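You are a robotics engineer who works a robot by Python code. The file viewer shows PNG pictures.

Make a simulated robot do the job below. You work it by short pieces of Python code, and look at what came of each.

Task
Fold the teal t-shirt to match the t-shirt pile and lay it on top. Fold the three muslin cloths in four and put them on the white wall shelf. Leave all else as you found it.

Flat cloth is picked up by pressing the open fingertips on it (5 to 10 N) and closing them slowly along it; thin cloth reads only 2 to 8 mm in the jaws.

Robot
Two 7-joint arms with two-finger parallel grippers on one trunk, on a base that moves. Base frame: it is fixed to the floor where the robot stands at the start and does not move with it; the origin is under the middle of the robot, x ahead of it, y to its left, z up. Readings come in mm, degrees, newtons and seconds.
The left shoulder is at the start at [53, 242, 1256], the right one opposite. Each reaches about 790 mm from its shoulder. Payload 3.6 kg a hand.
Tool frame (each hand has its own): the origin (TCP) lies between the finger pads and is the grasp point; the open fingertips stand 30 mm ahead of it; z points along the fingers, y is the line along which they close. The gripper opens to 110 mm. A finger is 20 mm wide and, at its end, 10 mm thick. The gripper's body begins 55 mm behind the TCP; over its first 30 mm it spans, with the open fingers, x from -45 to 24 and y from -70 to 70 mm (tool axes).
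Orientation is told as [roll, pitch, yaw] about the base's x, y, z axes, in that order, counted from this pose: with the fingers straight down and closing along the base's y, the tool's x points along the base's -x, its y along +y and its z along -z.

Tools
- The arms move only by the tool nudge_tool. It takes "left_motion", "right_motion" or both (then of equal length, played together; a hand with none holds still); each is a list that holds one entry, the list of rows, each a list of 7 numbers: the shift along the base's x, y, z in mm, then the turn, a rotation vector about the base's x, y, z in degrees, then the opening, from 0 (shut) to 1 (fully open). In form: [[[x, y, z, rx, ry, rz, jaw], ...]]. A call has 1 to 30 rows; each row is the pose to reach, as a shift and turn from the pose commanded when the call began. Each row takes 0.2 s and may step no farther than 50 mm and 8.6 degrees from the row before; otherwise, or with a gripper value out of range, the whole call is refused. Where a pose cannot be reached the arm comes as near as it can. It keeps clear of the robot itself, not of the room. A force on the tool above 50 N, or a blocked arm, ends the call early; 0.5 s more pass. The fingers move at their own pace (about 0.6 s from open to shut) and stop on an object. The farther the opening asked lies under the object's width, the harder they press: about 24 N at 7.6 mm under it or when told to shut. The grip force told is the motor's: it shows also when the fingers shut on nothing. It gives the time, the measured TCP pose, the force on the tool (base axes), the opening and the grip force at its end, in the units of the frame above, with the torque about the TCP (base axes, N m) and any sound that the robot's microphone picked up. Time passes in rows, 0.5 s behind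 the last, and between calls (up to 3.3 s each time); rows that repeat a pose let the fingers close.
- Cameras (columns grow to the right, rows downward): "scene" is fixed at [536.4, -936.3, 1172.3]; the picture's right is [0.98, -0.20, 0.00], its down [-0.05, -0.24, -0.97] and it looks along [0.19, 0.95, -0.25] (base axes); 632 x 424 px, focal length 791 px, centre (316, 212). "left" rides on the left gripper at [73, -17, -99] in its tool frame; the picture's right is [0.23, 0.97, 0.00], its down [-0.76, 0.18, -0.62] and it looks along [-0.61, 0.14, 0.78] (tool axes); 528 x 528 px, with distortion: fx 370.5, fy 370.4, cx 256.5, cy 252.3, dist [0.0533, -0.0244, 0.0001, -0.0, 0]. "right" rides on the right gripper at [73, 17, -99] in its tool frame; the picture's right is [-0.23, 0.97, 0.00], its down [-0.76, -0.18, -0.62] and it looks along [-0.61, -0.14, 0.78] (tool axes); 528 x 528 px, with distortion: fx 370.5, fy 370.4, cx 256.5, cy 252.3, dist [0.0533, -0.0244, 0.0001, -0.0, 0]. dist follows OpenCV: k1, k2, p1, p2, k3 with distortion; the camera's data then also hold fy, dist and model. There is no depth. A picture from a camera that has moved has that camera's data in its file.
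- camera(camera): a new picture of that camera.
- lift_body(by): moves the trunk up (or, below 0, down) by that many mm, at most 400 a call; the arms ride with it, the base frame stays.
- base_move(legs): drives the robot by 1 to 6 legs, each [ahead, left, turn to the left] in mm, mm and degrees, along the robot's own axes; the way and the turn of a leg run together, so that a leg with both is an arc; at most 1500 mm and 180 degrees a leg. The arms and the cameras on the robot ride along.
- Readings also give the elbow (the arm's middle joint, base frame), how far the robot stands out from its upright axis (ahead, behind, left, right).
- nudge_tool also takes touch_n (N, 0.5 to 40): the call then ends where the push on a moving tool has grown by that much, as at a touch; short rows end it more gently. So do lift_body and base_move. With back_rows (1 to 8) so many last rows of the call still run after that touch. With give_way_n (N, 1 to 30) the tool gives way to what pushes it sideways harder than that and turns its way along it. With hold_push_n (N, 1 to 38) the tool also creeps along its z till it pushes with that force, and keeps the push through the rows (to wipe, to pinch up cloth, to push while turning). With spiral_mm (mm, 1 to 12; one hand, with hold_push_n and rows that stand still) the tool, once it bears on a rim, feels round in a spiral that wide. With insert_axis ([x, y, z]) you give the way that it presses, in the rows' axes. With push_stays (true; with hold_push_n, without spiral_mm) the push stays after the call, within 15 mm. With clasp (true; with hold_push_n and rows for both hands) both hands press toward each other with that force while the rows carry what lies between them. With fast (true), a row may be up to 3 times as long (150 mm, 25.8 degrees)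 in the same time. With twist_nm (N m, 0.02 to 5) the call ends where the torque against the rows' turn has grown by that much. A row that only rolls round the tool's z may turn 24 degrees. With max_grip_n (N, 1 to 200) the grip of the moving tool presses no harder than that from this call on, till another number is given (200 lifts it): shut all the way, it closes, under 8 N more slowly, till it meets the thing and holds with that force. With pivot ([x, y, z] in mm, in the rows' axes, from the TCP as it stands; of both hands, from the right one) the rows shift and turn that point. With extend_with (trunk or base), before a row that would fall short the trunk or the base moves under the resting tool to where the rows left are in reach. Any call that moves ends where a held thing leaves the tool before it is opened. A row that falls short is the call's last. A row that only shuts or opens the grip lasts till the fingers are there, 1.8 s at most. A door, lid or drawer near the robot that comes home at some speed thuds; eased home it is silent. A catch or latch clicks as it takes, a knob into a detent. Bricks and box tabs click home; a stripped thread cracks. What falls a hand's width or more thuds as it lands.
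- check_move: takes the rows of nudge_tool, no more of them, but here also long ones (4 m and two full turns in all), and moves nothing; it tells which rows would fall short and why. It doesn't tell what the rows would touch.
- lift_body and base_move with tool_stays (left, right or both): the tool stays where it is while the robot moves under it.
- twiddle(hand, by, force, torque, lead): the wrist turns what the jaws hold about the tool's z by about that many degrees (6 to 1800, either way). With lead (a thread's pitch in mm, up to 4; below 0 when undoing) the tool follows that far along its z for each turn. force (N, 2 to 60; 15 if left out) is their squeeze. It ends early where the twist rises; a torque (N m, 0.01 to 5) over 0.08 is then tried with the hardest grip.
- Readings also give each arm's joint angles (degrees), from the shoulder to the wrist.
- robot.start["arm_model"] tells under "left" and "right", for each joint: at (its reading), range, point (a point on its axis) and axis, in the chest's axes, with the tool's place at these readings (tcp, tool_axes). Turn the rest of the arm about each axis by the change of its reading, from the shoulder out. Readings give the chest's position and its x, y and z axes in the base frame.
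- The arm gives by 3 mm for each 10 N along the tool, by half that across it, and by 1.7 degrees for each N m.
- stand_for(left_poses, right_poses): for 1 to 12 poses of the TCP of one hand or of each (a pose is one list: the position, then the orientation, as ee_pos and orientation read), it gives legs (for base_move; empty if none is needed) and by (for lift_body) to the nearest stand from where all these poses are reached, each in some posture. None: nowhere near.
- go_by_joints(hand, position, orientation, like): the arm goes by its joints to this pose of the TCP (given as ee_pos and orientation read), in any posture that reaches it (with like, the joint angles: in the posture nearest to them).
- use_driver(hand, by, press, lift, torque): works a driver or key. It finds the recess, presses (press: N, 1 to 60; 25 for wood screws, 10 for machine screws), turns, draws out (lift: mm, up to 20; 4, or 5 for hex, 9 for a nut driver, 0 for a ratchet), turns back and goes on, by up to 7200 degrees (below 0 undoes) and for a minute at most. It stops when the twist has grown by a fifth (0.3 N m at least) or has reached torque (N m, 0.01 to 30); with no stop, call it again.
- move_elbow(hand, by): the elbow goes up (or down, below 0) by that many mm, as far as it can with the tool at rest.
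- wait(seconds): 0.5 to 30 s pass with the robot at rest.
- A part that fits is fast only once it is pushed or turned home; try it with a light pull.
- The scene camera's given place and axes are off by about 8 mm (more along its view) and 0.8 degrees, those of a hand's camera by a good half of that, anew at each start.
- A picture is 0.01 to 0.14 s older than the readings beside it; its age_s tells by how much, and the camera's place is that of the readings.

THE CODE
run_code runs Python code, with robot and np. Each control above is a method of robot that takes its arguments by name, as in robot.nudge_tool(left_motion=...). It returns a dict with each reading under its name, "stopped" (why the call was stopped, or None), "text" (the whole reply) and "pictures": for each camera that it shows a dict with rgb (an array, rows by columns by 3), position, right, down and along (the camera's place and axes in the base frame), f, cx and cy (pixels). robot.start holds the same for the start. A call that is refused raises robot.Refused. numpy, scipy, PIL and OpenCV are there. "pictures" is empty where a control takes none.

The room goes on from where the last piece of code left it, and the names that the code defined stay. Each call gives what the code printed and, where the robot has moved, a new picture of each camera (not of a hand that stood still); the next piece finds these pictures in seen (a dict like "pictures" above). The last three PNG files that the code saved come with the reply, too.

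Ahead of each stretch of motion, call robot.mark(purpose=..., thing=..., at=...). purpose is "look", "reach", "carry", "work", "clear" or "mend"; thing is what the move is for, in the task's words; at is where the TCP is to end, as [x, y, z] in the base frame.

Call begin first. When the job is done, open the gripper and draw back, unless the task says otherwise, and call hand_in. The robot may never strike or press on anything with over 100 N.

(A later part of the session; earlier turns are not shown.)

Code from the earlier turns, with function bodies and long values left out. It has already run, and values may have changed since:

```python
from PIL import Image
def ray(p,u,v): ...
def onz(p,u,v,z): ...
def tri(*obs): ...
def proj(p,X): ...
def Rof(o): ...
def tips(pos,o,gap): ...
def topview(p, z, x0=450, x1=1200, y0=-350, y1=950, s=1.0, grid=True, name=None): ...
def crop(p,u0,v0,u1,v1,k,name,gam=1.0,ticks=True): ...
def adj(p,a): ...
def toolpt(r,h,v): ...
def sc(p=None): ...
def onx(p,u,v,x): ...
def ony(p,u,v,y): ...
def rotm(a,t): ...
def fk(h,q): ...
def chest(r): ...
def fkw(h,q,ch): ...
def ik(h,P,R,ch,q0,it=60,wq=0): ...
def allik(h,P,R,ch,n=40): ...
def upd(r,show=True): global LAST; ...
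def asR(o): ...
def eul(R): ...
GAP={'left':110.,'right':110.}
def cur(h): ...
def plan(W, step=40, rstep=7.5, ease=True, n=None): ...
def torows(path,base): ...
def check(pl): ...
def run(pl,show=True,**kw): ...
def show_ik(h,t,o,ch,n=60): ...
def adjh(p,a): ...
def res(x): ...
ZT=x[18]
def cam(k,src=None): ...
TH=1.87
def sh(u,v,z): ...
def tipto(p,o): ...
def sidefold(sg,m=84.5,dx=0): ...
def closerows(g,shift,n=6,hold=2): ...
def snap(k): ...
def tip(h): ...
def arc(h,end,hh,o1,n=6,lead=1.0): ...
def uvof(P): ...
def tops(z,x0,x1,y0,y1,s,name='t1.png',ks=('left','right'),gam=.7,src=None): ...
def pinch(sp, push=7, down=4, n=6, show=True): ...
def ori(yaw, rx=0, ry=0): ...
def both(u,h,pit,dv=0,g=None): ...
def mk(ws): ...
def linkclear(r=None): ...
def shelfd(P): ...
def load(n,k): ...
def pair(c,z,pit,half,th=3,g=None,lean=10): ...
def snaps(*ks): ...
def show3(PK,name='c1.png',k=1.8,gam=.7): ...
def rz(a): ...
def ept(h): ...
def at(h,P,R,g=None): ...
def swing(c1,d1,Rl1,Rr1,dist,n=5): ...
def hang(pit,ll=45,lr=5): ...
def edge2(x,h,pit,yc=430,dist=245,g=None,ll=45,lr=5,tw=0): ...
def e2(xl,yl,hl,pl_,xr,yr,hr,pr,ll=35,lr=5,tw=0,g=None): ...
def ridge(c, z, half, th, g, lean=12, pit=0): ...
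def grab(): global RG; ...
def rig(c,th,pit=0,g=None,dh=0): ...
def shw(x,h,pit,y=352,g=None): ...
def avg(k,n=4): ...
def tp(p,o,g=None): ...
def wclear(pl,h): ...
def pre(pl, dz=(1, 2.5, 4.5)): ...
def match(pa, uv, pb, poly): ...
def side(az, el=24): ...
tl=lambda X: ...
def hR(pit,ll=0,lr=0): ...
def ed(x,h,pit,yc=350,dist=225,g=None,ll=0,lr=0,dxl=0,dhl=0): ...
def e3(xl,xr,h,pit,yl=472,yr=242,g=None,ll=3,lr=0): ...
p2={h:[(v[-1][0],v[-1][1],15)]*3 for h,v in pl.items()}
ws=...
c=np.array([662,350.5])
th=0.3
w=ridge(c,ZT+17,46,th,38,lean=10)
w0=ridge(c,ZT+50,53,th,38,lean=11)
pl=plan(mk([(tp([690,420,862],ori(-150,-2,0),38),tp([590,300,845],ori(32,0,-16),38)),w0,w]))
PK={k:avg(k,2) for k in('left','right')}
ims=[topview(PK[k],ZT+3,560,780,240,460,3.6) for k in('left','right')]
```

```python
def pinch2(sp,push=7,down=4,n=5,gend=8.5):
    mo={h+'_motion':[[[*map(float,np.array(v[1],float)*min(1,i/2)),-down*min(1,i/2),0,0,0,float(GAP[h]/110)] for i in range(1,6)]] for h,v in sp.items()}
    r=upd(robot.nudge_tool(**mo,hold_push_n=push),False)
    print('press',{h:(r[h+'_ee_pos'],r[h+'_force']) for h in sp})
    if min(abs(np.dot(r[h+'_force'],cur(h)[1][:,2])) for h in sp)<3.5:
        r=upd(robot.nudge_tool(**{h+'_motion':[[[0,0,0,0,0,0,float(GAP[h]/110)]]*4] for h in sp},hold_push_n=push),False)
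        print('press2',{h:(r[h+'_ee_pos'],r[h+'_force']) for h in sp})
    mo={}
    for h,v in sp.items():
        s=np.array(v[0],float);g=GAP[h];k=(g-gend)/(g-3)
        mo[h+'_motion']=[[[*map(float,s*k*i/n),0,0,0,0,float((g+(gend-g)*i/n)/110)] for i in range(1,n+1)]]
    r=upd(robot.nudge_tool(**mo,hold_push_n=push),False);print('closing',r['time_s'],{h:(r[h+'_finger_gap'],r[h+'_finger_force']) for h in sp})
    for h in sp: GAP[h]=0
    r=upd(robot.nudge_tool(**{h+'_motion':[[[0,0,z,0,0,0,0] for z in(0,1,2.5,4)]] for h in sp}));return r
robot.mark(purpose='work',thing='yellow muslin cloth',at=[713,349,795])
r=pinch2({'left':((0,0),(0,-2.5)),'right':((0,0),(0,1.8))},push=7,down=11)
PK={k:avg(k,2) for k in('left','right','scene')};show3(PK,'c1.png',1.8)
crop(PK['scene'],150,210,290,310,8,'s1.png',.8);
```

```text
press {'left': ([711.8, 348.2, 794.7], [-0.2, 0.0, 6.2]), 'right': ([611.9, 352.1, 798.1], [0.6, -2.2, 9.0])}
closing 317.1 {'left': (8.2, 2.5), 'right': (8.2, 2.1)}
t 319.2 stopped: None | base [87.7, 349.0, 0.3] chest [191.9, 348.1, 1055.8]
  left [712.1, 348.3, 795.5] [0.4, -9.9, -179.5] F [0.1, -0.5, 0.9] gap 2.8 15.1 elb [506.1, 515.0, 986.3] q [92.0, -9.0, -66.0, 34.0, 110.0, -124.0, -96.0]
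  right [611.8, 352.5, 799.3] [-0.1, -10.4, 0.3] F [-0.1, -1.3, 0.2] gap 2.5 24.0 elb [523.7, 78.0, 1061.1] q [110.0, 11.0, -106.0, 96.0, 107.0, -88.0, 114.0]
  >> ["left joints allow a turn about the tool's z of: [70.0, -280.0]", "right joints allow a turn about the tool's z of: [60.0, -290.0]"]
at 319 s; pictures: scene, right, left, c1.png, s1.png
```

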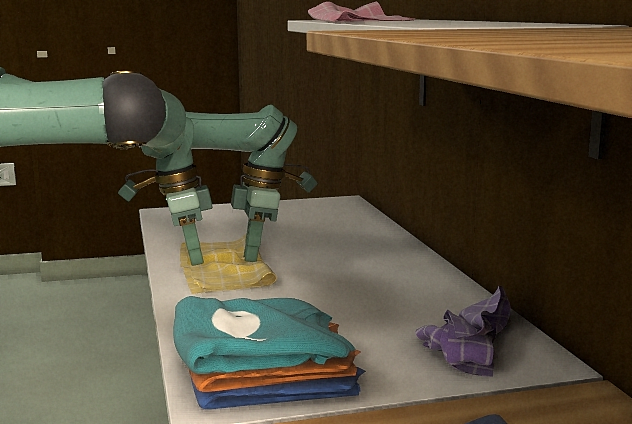

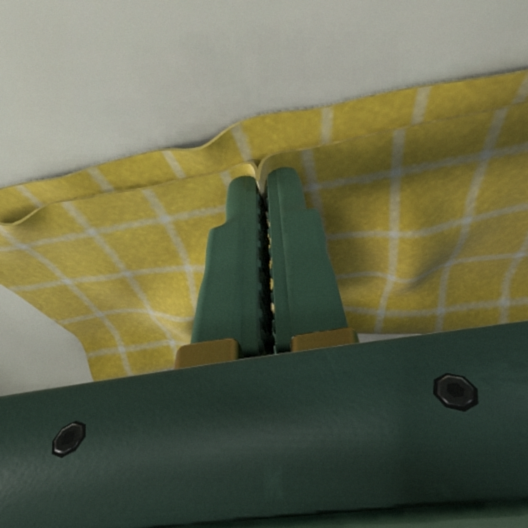

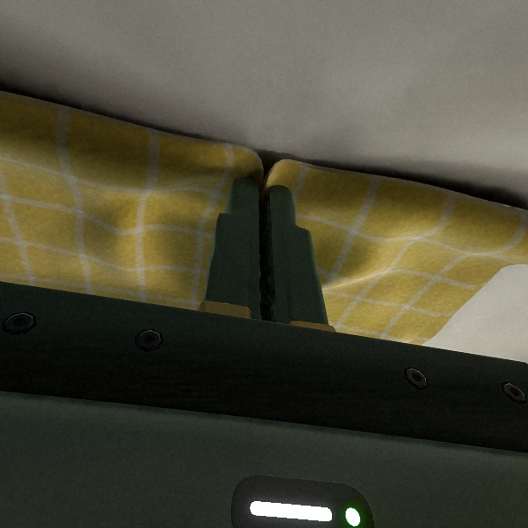

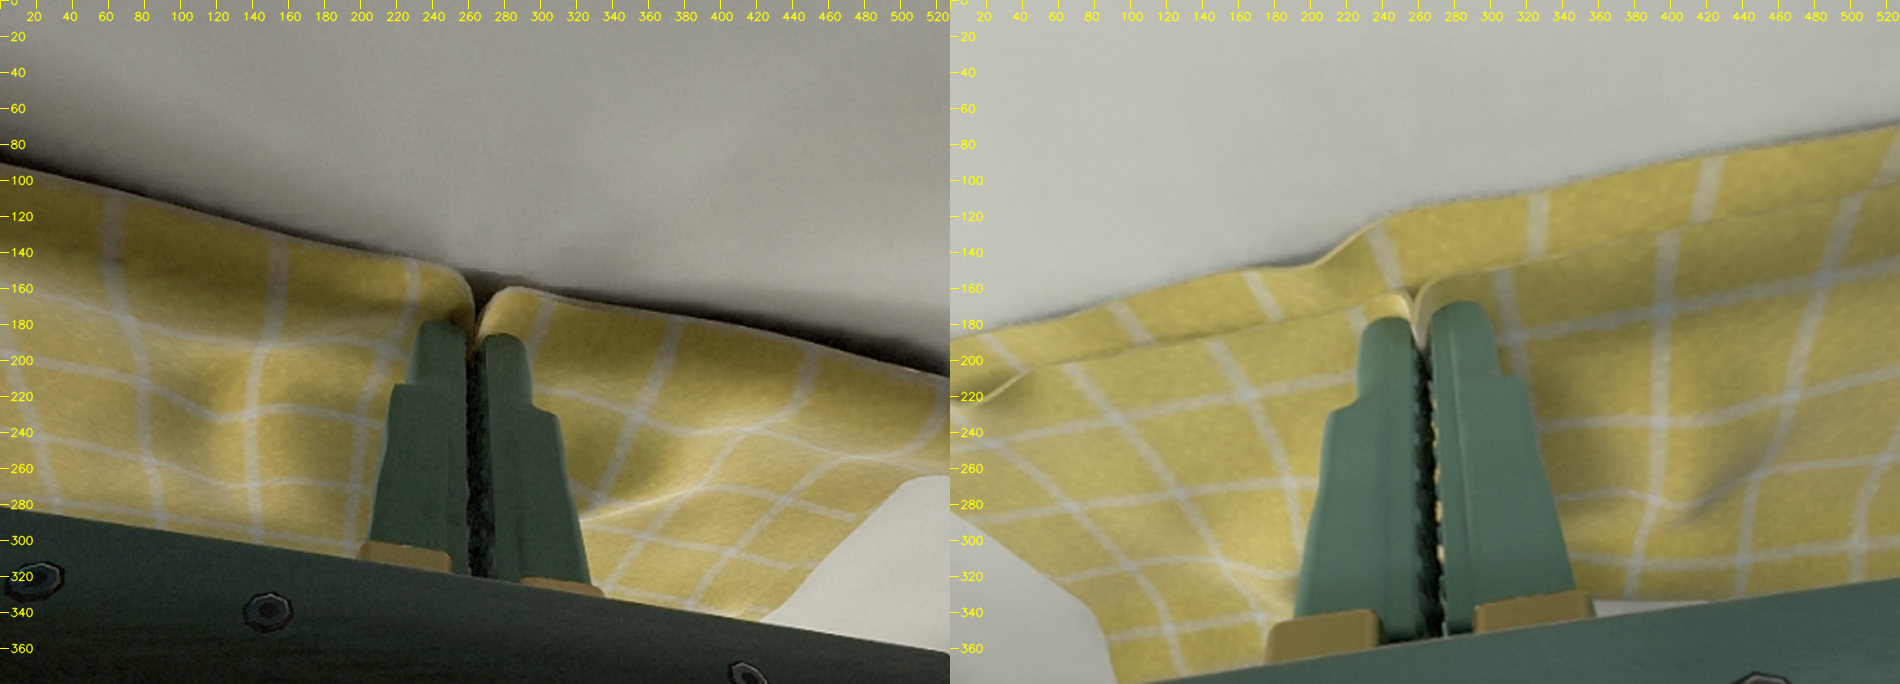

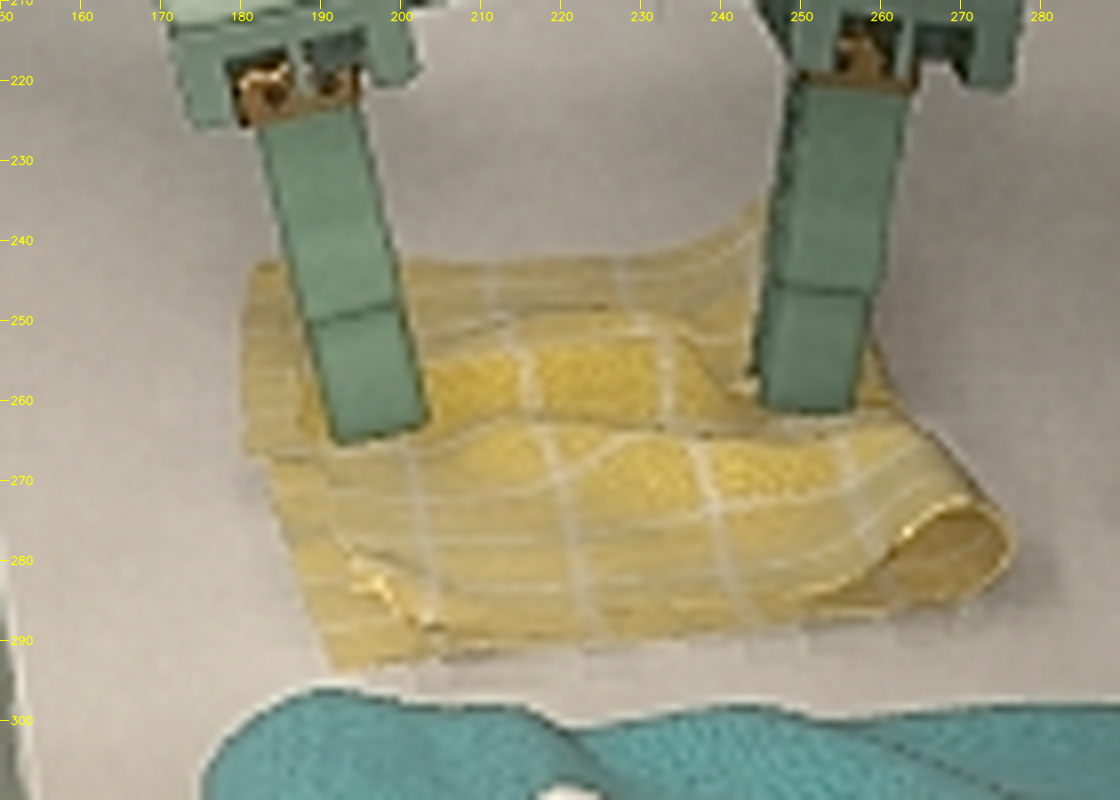

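```python
PK={k:avg(k,4) for k in('left','right','scene')}
topview(PK['right'],ZT+2,560,720,220,470,6,name='t1.png')
crop(PK['right'],150,90,390,260,6,'c1.png',.9);crop(PK['left'],170,110,370,260,7,'c2.png',.6)
print(tip('left'),tip('right'))
```

```text
[706.94427674 348.0455609  765.94744041] [617.21576603 352.47599658 769.79290082]
at 319 s; pictures: t1.png, c1.png, c2.png
```

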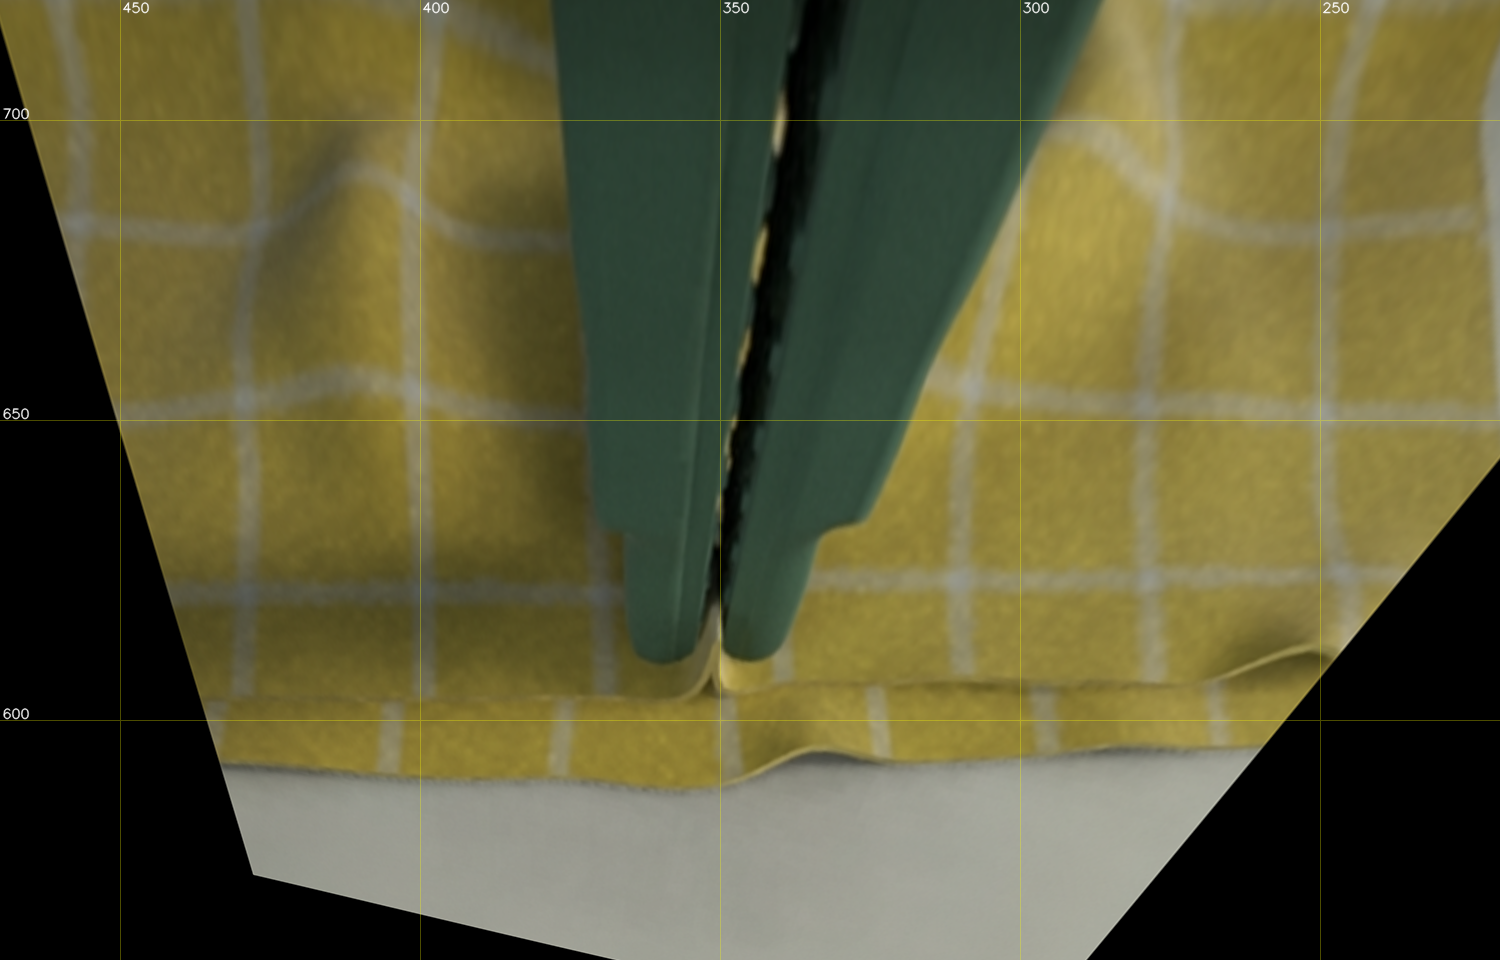

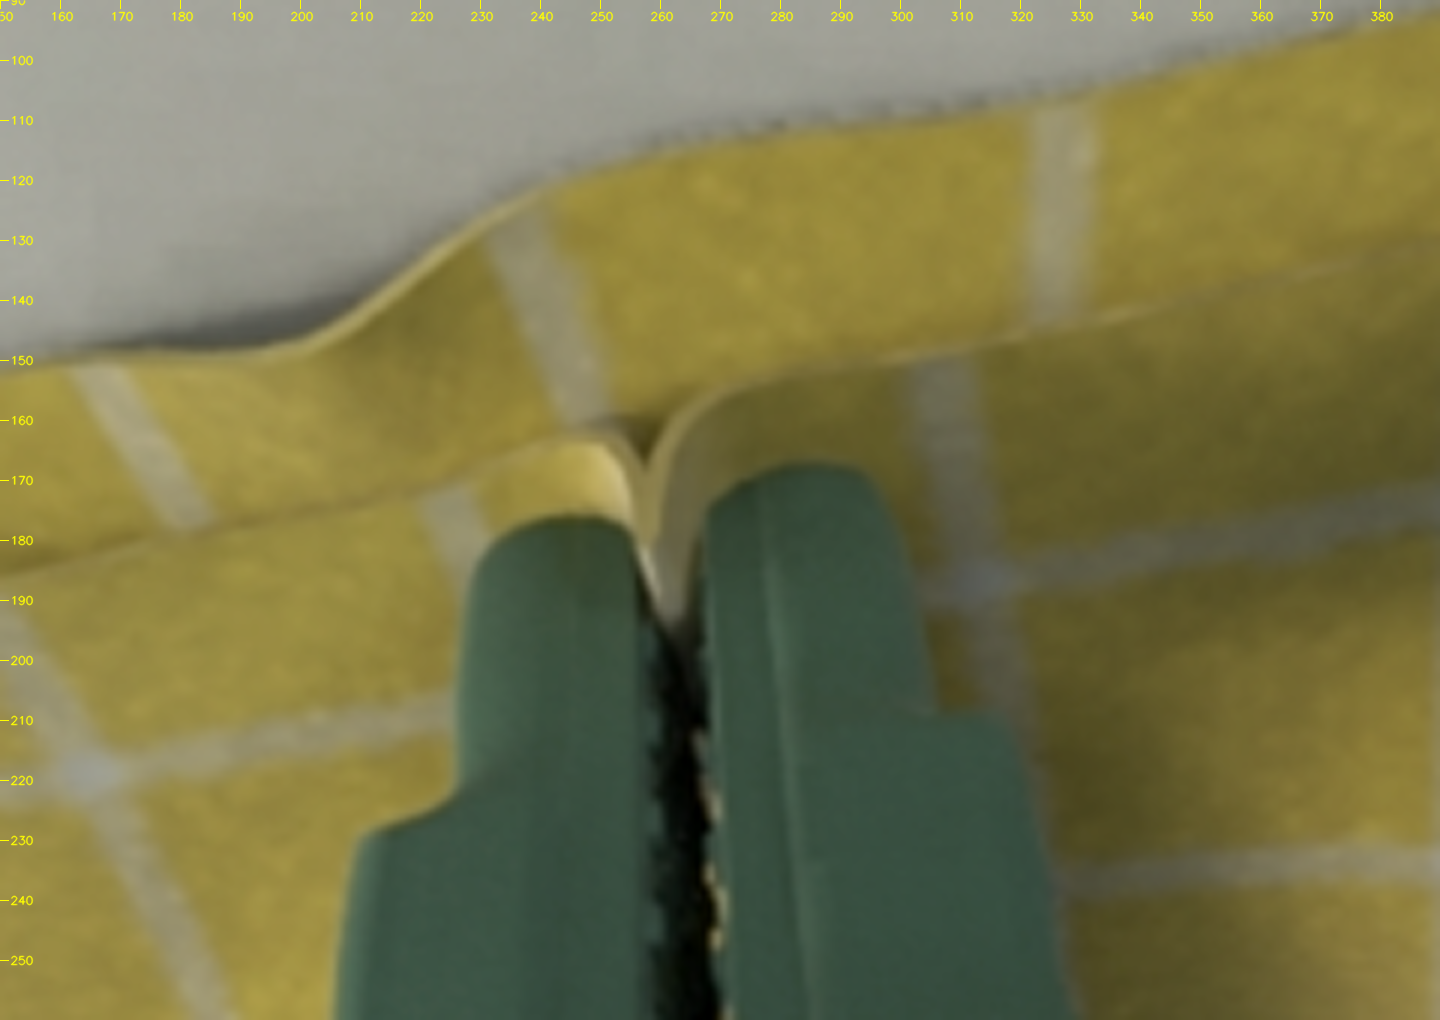

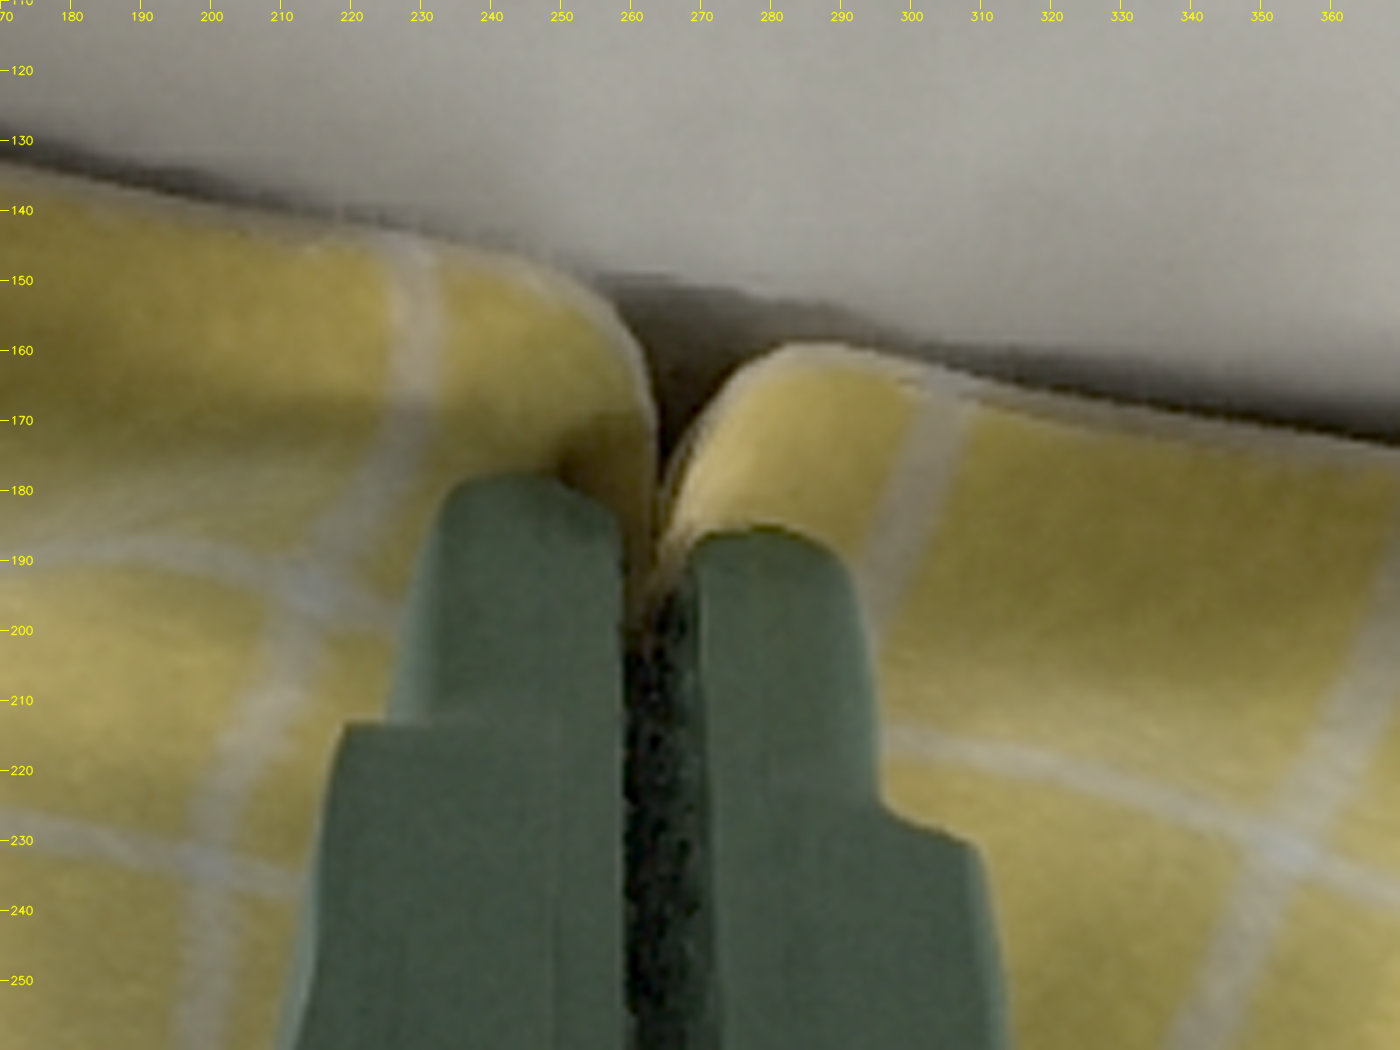

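```python
robot.mark(purpose='mend',thing='yellow muslin cloth',at=[598,350,797])
r=upd(robot.nudge_tool(right_motion=[[[0,0,-2,0,0,0,g/110] for g in(7,14,21,28,35)]],hold_push_n=3));GAP['right']=35
R=ori(0.3,0,-16)
pl={'right':[(cur('right')[0]+[-1,0,5],cur('right')[1],35),tp([607,350.5,ZT+12.5],ori(.3,0,-14.5),35),tp([606,350.5,ZT+11.5],R,35)]}
run(pl)
PK={k:avg(k,2) for k in('right','scene')}
topview(PK['right'],ZT+2,560,720,220,470,6,name='t1.png');print(tip('right'))
```

```text
t 320.7 stopped: None | base [87.6, 349.0, 0.3] chest [191.8, 348.1, 1055.8]
  left [711.9, 348.3, 795.3] [0.4, -9.9, -179.5] F [0.0, -0.3, 1.4] gap 2.8 14.8 elb [506.0, 514.0, 986.0] q [92.0, -10.0, -66.0, 34.0, 110.0, -124.0, -96.0]
  right [611.4, 351.9, 798.8] [0.0, -10.4, 0.3] F [0.0, -1.5, 1.3] gap 35.0 0.0 elb [523.0, 77.2, 1061.0] q [110.0, 11.0, -106.0, 96.0, 107.0, -88.0, 114.0]
  >> ["right joints allow a turn about the tool's z of: [60.0, -290.0]"]
t 321.5 stopped: None | base [87.7, 349.0, 0.3] chest [192.0, 348.3, 1055.8]
  left [712.1, 348.4, 795.3] [0.4, -9.9, -179.5] F [-0.1, -0.5, 1.3] gap 2.8 14.8 elb [506.0, 514.0, 986.0] q [92.0, -9.0, -66.0, 34.0, 110.0, -124.0, -96.0]
  right [598.0, 351.0, 801.7] [0.1, -15.9, 0.3] F [-0.4, -1.0, -0.2] gap 35.0 0.1 elb [523.0, 74.0, 1069.2] q [112.0, 11.0, -108.0, 103.0, 100.0, -88.0, 122.0]
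  >> ["right joints allow a turn about the tool's z of: [50.0, -290.0]"]
[606.21837723 351.09539228 772.84780466]
at 322 s; pictures: scene, right, t1.png
```

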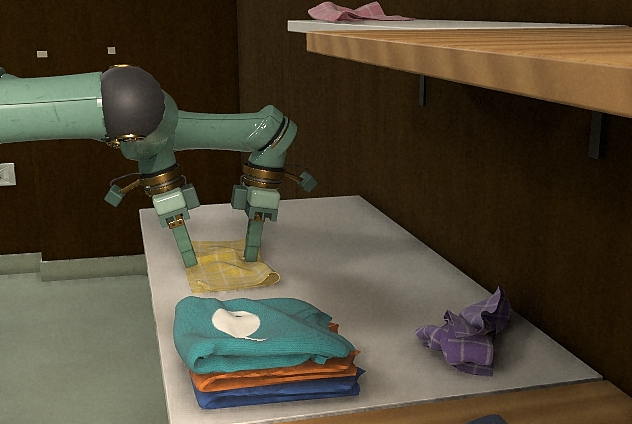

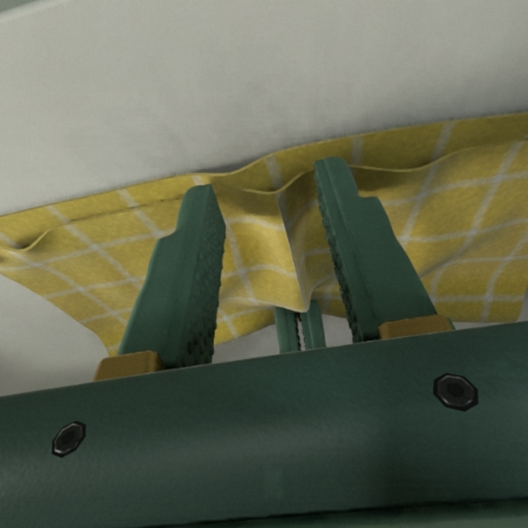

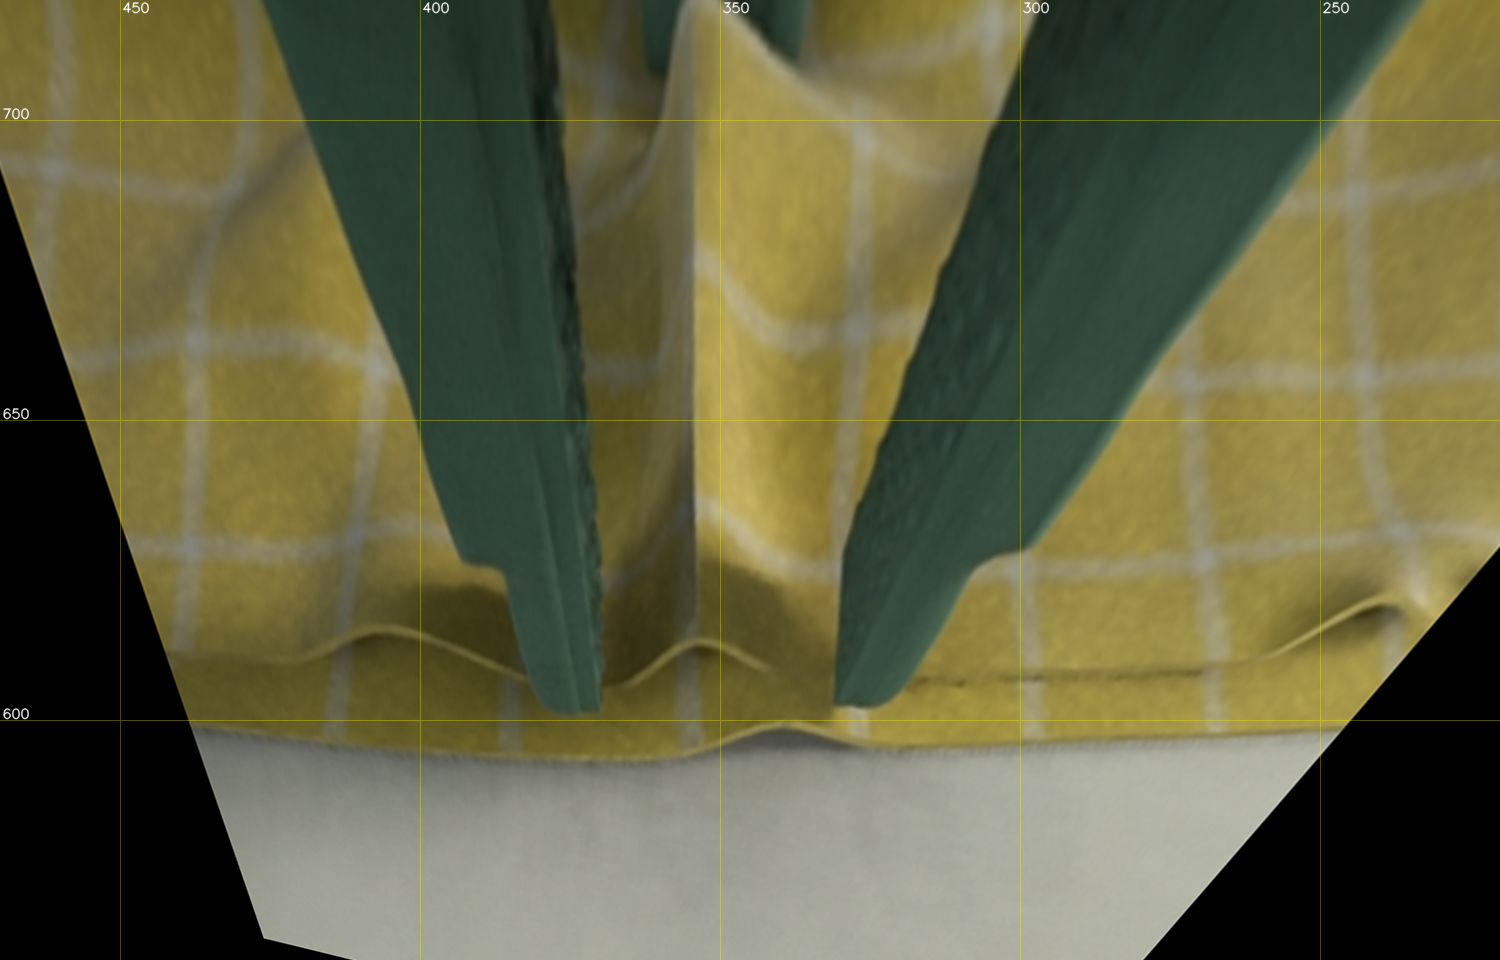

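```python
r=pinch2({'right':((0,0),(2,1.8))},push=7,down=4)
PK={k:avg(k,2) for k in('right','scene')}
crop(PK['right'],130,70,400,280,5,'c1.png',.9);crop(PK['scene'],150,210,290,310,8,'s1.png',.8);print(tip('right'))
```

```text
press {'right': ([600.7, 352.8, 797.3], [-1.6, -2.4, 7.1])}
closing 325.0 {'right': (9.0, 1.6)}
t 331.0 stopped: None | base [87.7, 349.0, 0.3] chest [191.9, 348.2, 1055.8]
  left [711.9, 348.3, 795.5] [0.4, -10.0, -179.5] F [-0.8, -0.5, 1.0] gap 2.8 14.8 elb [506.0, 514.0, 986.0] q [92.0, -10.0, -66.0, 34.0, 110.0, -124.0, -96.0]
  right [601.0, 352.8, 798.4] [0.0, -15.8, 0.5] F [0.1, -1.2, 0.4] gap 2.5 11.2 elb [523.2, 77.0, 1066.1] q [111.0, 11.0, -108.0, 102.0, 100.0, -88.0, 121.0]
  >> ["right joints allow a turn about the tool's z of: [50.0, -290.0]"]
[609.16809638 352.8712819  769.53346019]
at 331 s; pictures: scene, right, c1.png, s1.png
```

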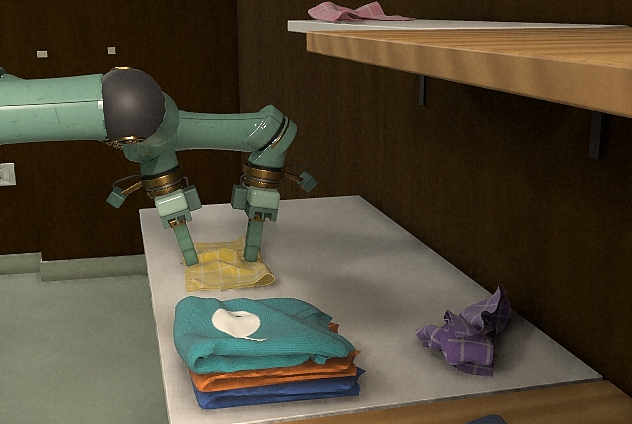

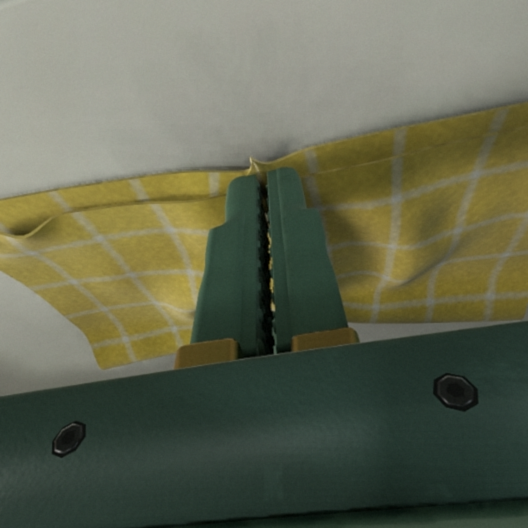

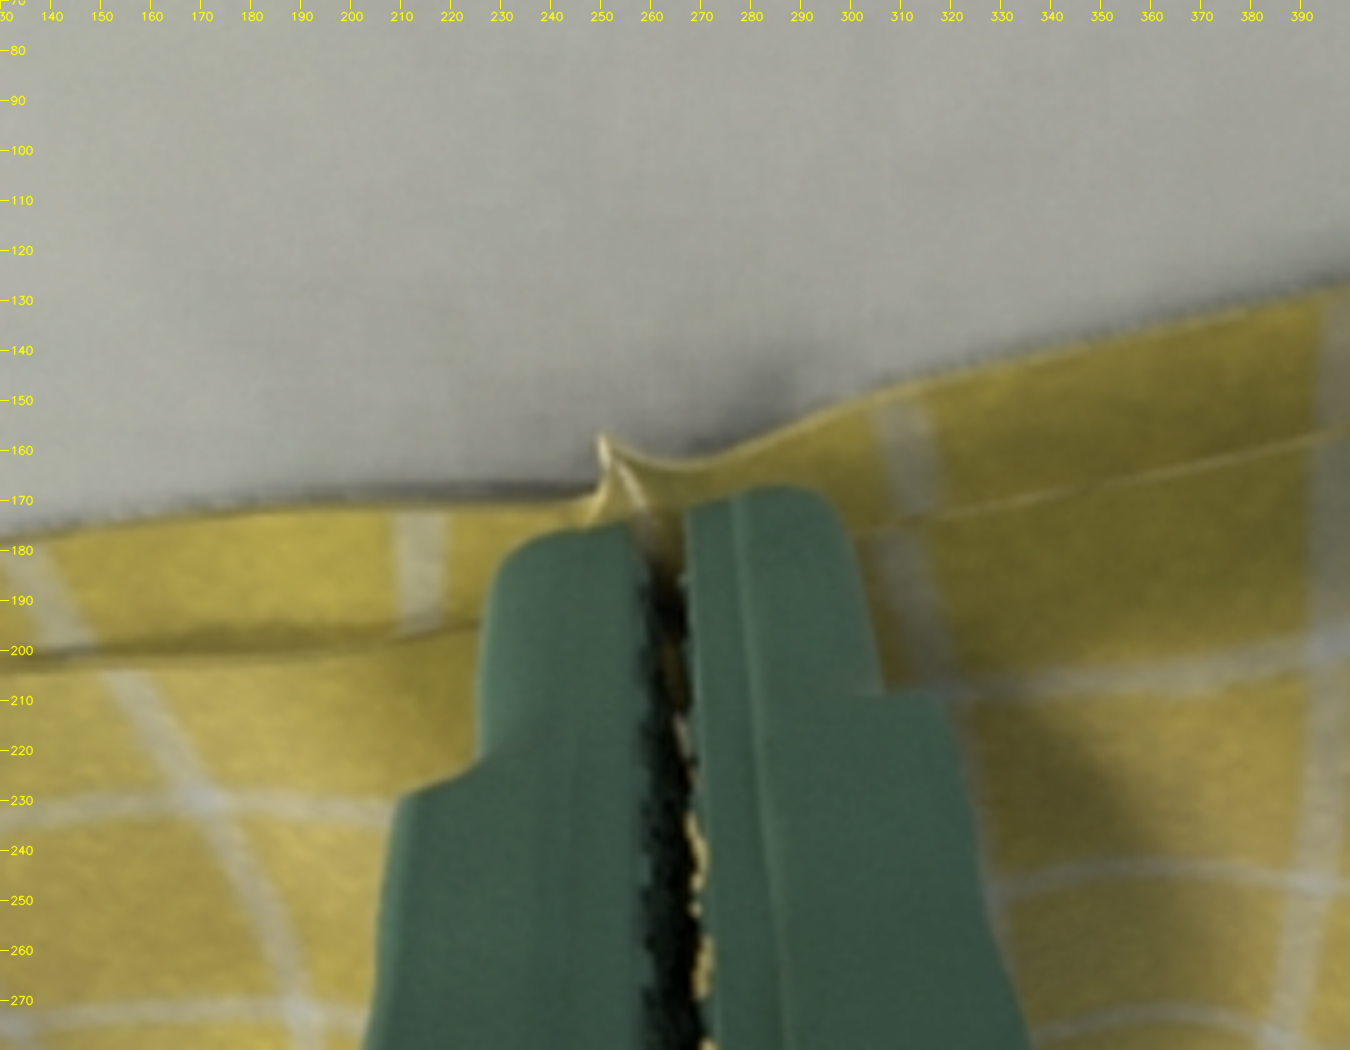

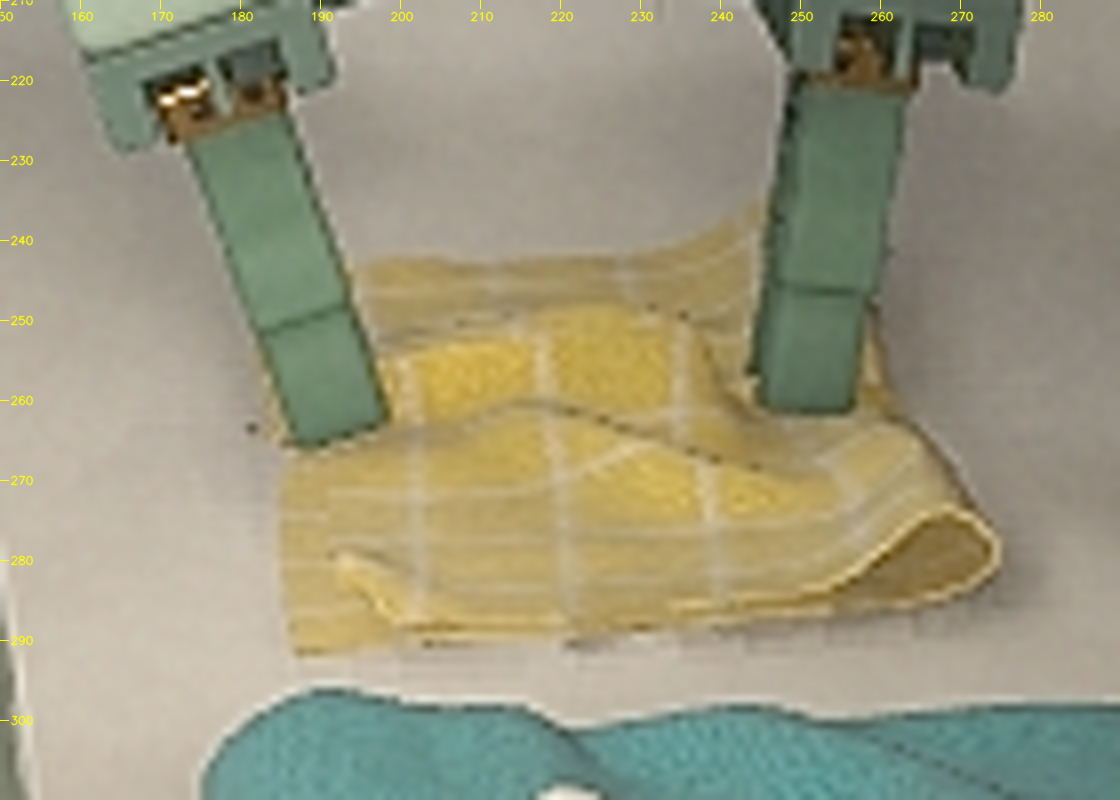

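```python
robot.mark(purpose='work',thing='yellow muslin cloth',at=[690,350,935])
c0,th0=grab();print(c0,th0,RG['half'])
ws=[rig(c0+[-6,0,60],th0),rig(c0+[-25,0,135],th0+4)]
pl=plan(mk(ws),step=22,rstep=6);print(wclear(pl,'left'))
if check(pl):
    run(pl);print(linkclear())
PK=snaps('left','right','scene');show3(PK,'c1.png',1.8)
crop(PK['scene'],130,140,300,300,6,'s1.png',.8);
```

```text
[657.93040201 350.45819638 767.74497379] -2.8330678094192105 48.82197693655892
16.0
8 rows: every row is in reach
t 333.7 stopped: None | base [87.6, 349.0, 0.3] chest [192.0, 348.2, 1055.8]
  left [687.2, 352.4, 932.3] [0.0, -10.0, -175.3] F [-0.7, -0.5, 0.3] gap 2.8 14.6 elb [520.2, 553.9, 1051.0] q [105.0, -2.0, -69.0, 51.0, 140.0, -144.0, -65.0]
  right [575.6, 348.8, 931.6] [0.0, -15.9, 4.3] F [0.3, -0.8, -0.3] gap 2.5 11.0 elb [502.0, 60.0, 1158.1] q [128.0, 14.0, -100.0, 109.0, 121.0, -95.0, 119.0]
  >> ["left joints allow a turn about the tool's z of: [120.0, -260.0]", "right joints allow a turn about the tool's z of: [100.0, -320.0]"]
{'left': 24, 'right': 215}
at 334 s; pictures: scene, right, left, c1.png, s1.png
```

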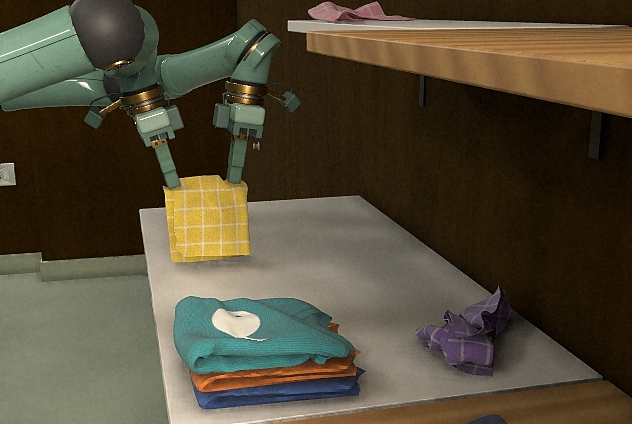

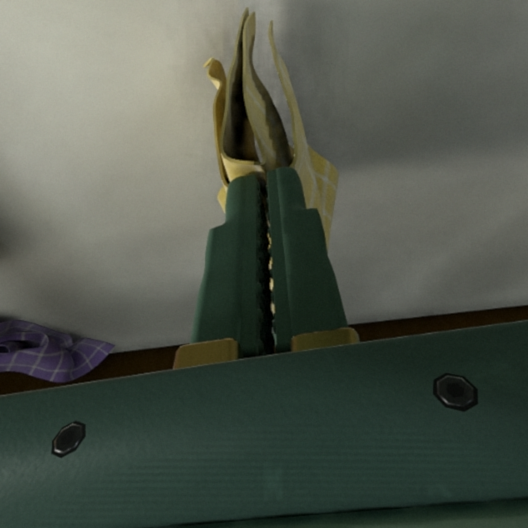

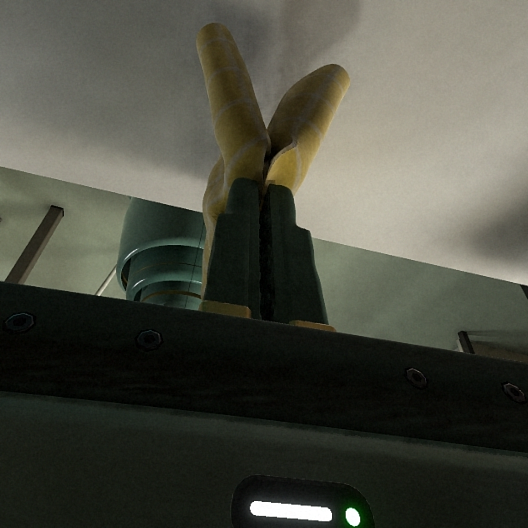

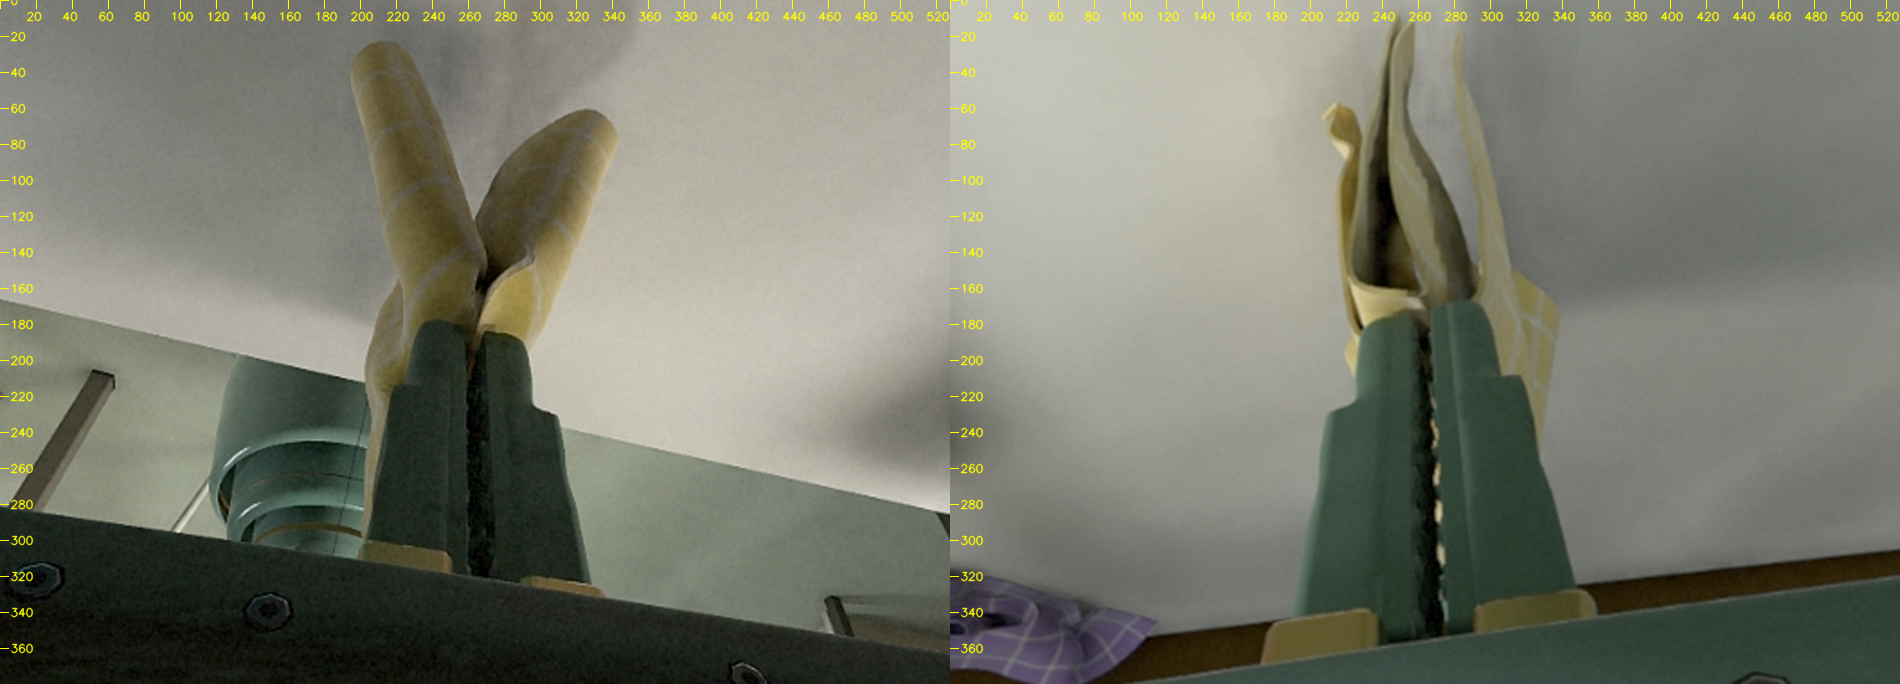

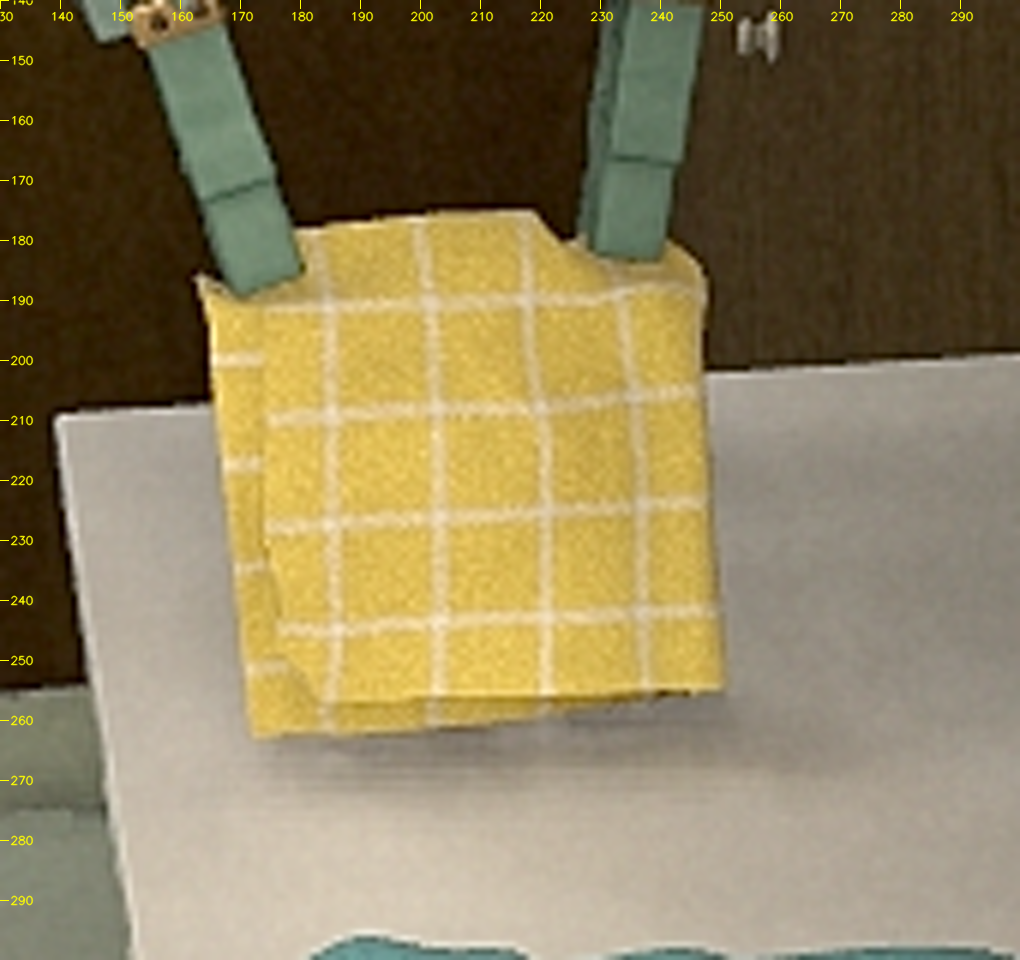

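```python
def cclear(pl,h):
    C=np.array([p+R@[73,-17 if h=='left' else 17,-99] for p,R,g in pl[h]]);return (shelfd(C)-30).round().min()
robot.mark(purpose='carry',thing='yellow muslin cloth',at=[830,230,1200])
ws=[rig([600,349,ZT+172],24,-3),rig([590,347,ZT+212],57,-11),rig([590,345,ZT+250],90+TH,-22)]
pl=plan(mk(ws),step=30,rstep=6);print(wclear(pl,'left'),cclear(pl,'left'))
if check(pl):
    run(pl,False);r=upd(robot.lift_body(by=310),False);print(r['stopped'])
    r=upd(robot.base_move(legs=[[147,-165,0]]));print(tip('left'),tip('right'))
PK=snaps('left','right','scene');show3(PK,'c1.png',1.8,.6)
```

```text
20.0 85.0
18 rows: every row is in reach
None
t 345.9 stopped: None | base [234.5, 182.1, 0.3] chest [248.3, 182.7, 1366.5]
  left [724.3, 234.0, 1349.5] [22.8, -10.4, -88.7] F [0.2, -0.3, 0.3] gap 2.5 14.6 elb [540.0, 528.9, 1475.9] q [114.0, 24.0, -89.0, 96.0, 121.0, -98.0, 16.0]
  right [729.7, 123.0, 1349.4] [-22.6, -13.5, 101.0] F [-1.0, -0.9, -0.5] gap 2.5 10.7 elb [547.1, -182.9, 1439.8] q [106.0, 29.0, -80.0, 96.0, 122.0, -99.0, 2.0]
[ 736.03573997  229.27261742 1322.29845112] [ 739.78335231  131.54659367 1322.46894464]
at 346 s; pictures: scene, right, left, c1.png
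```

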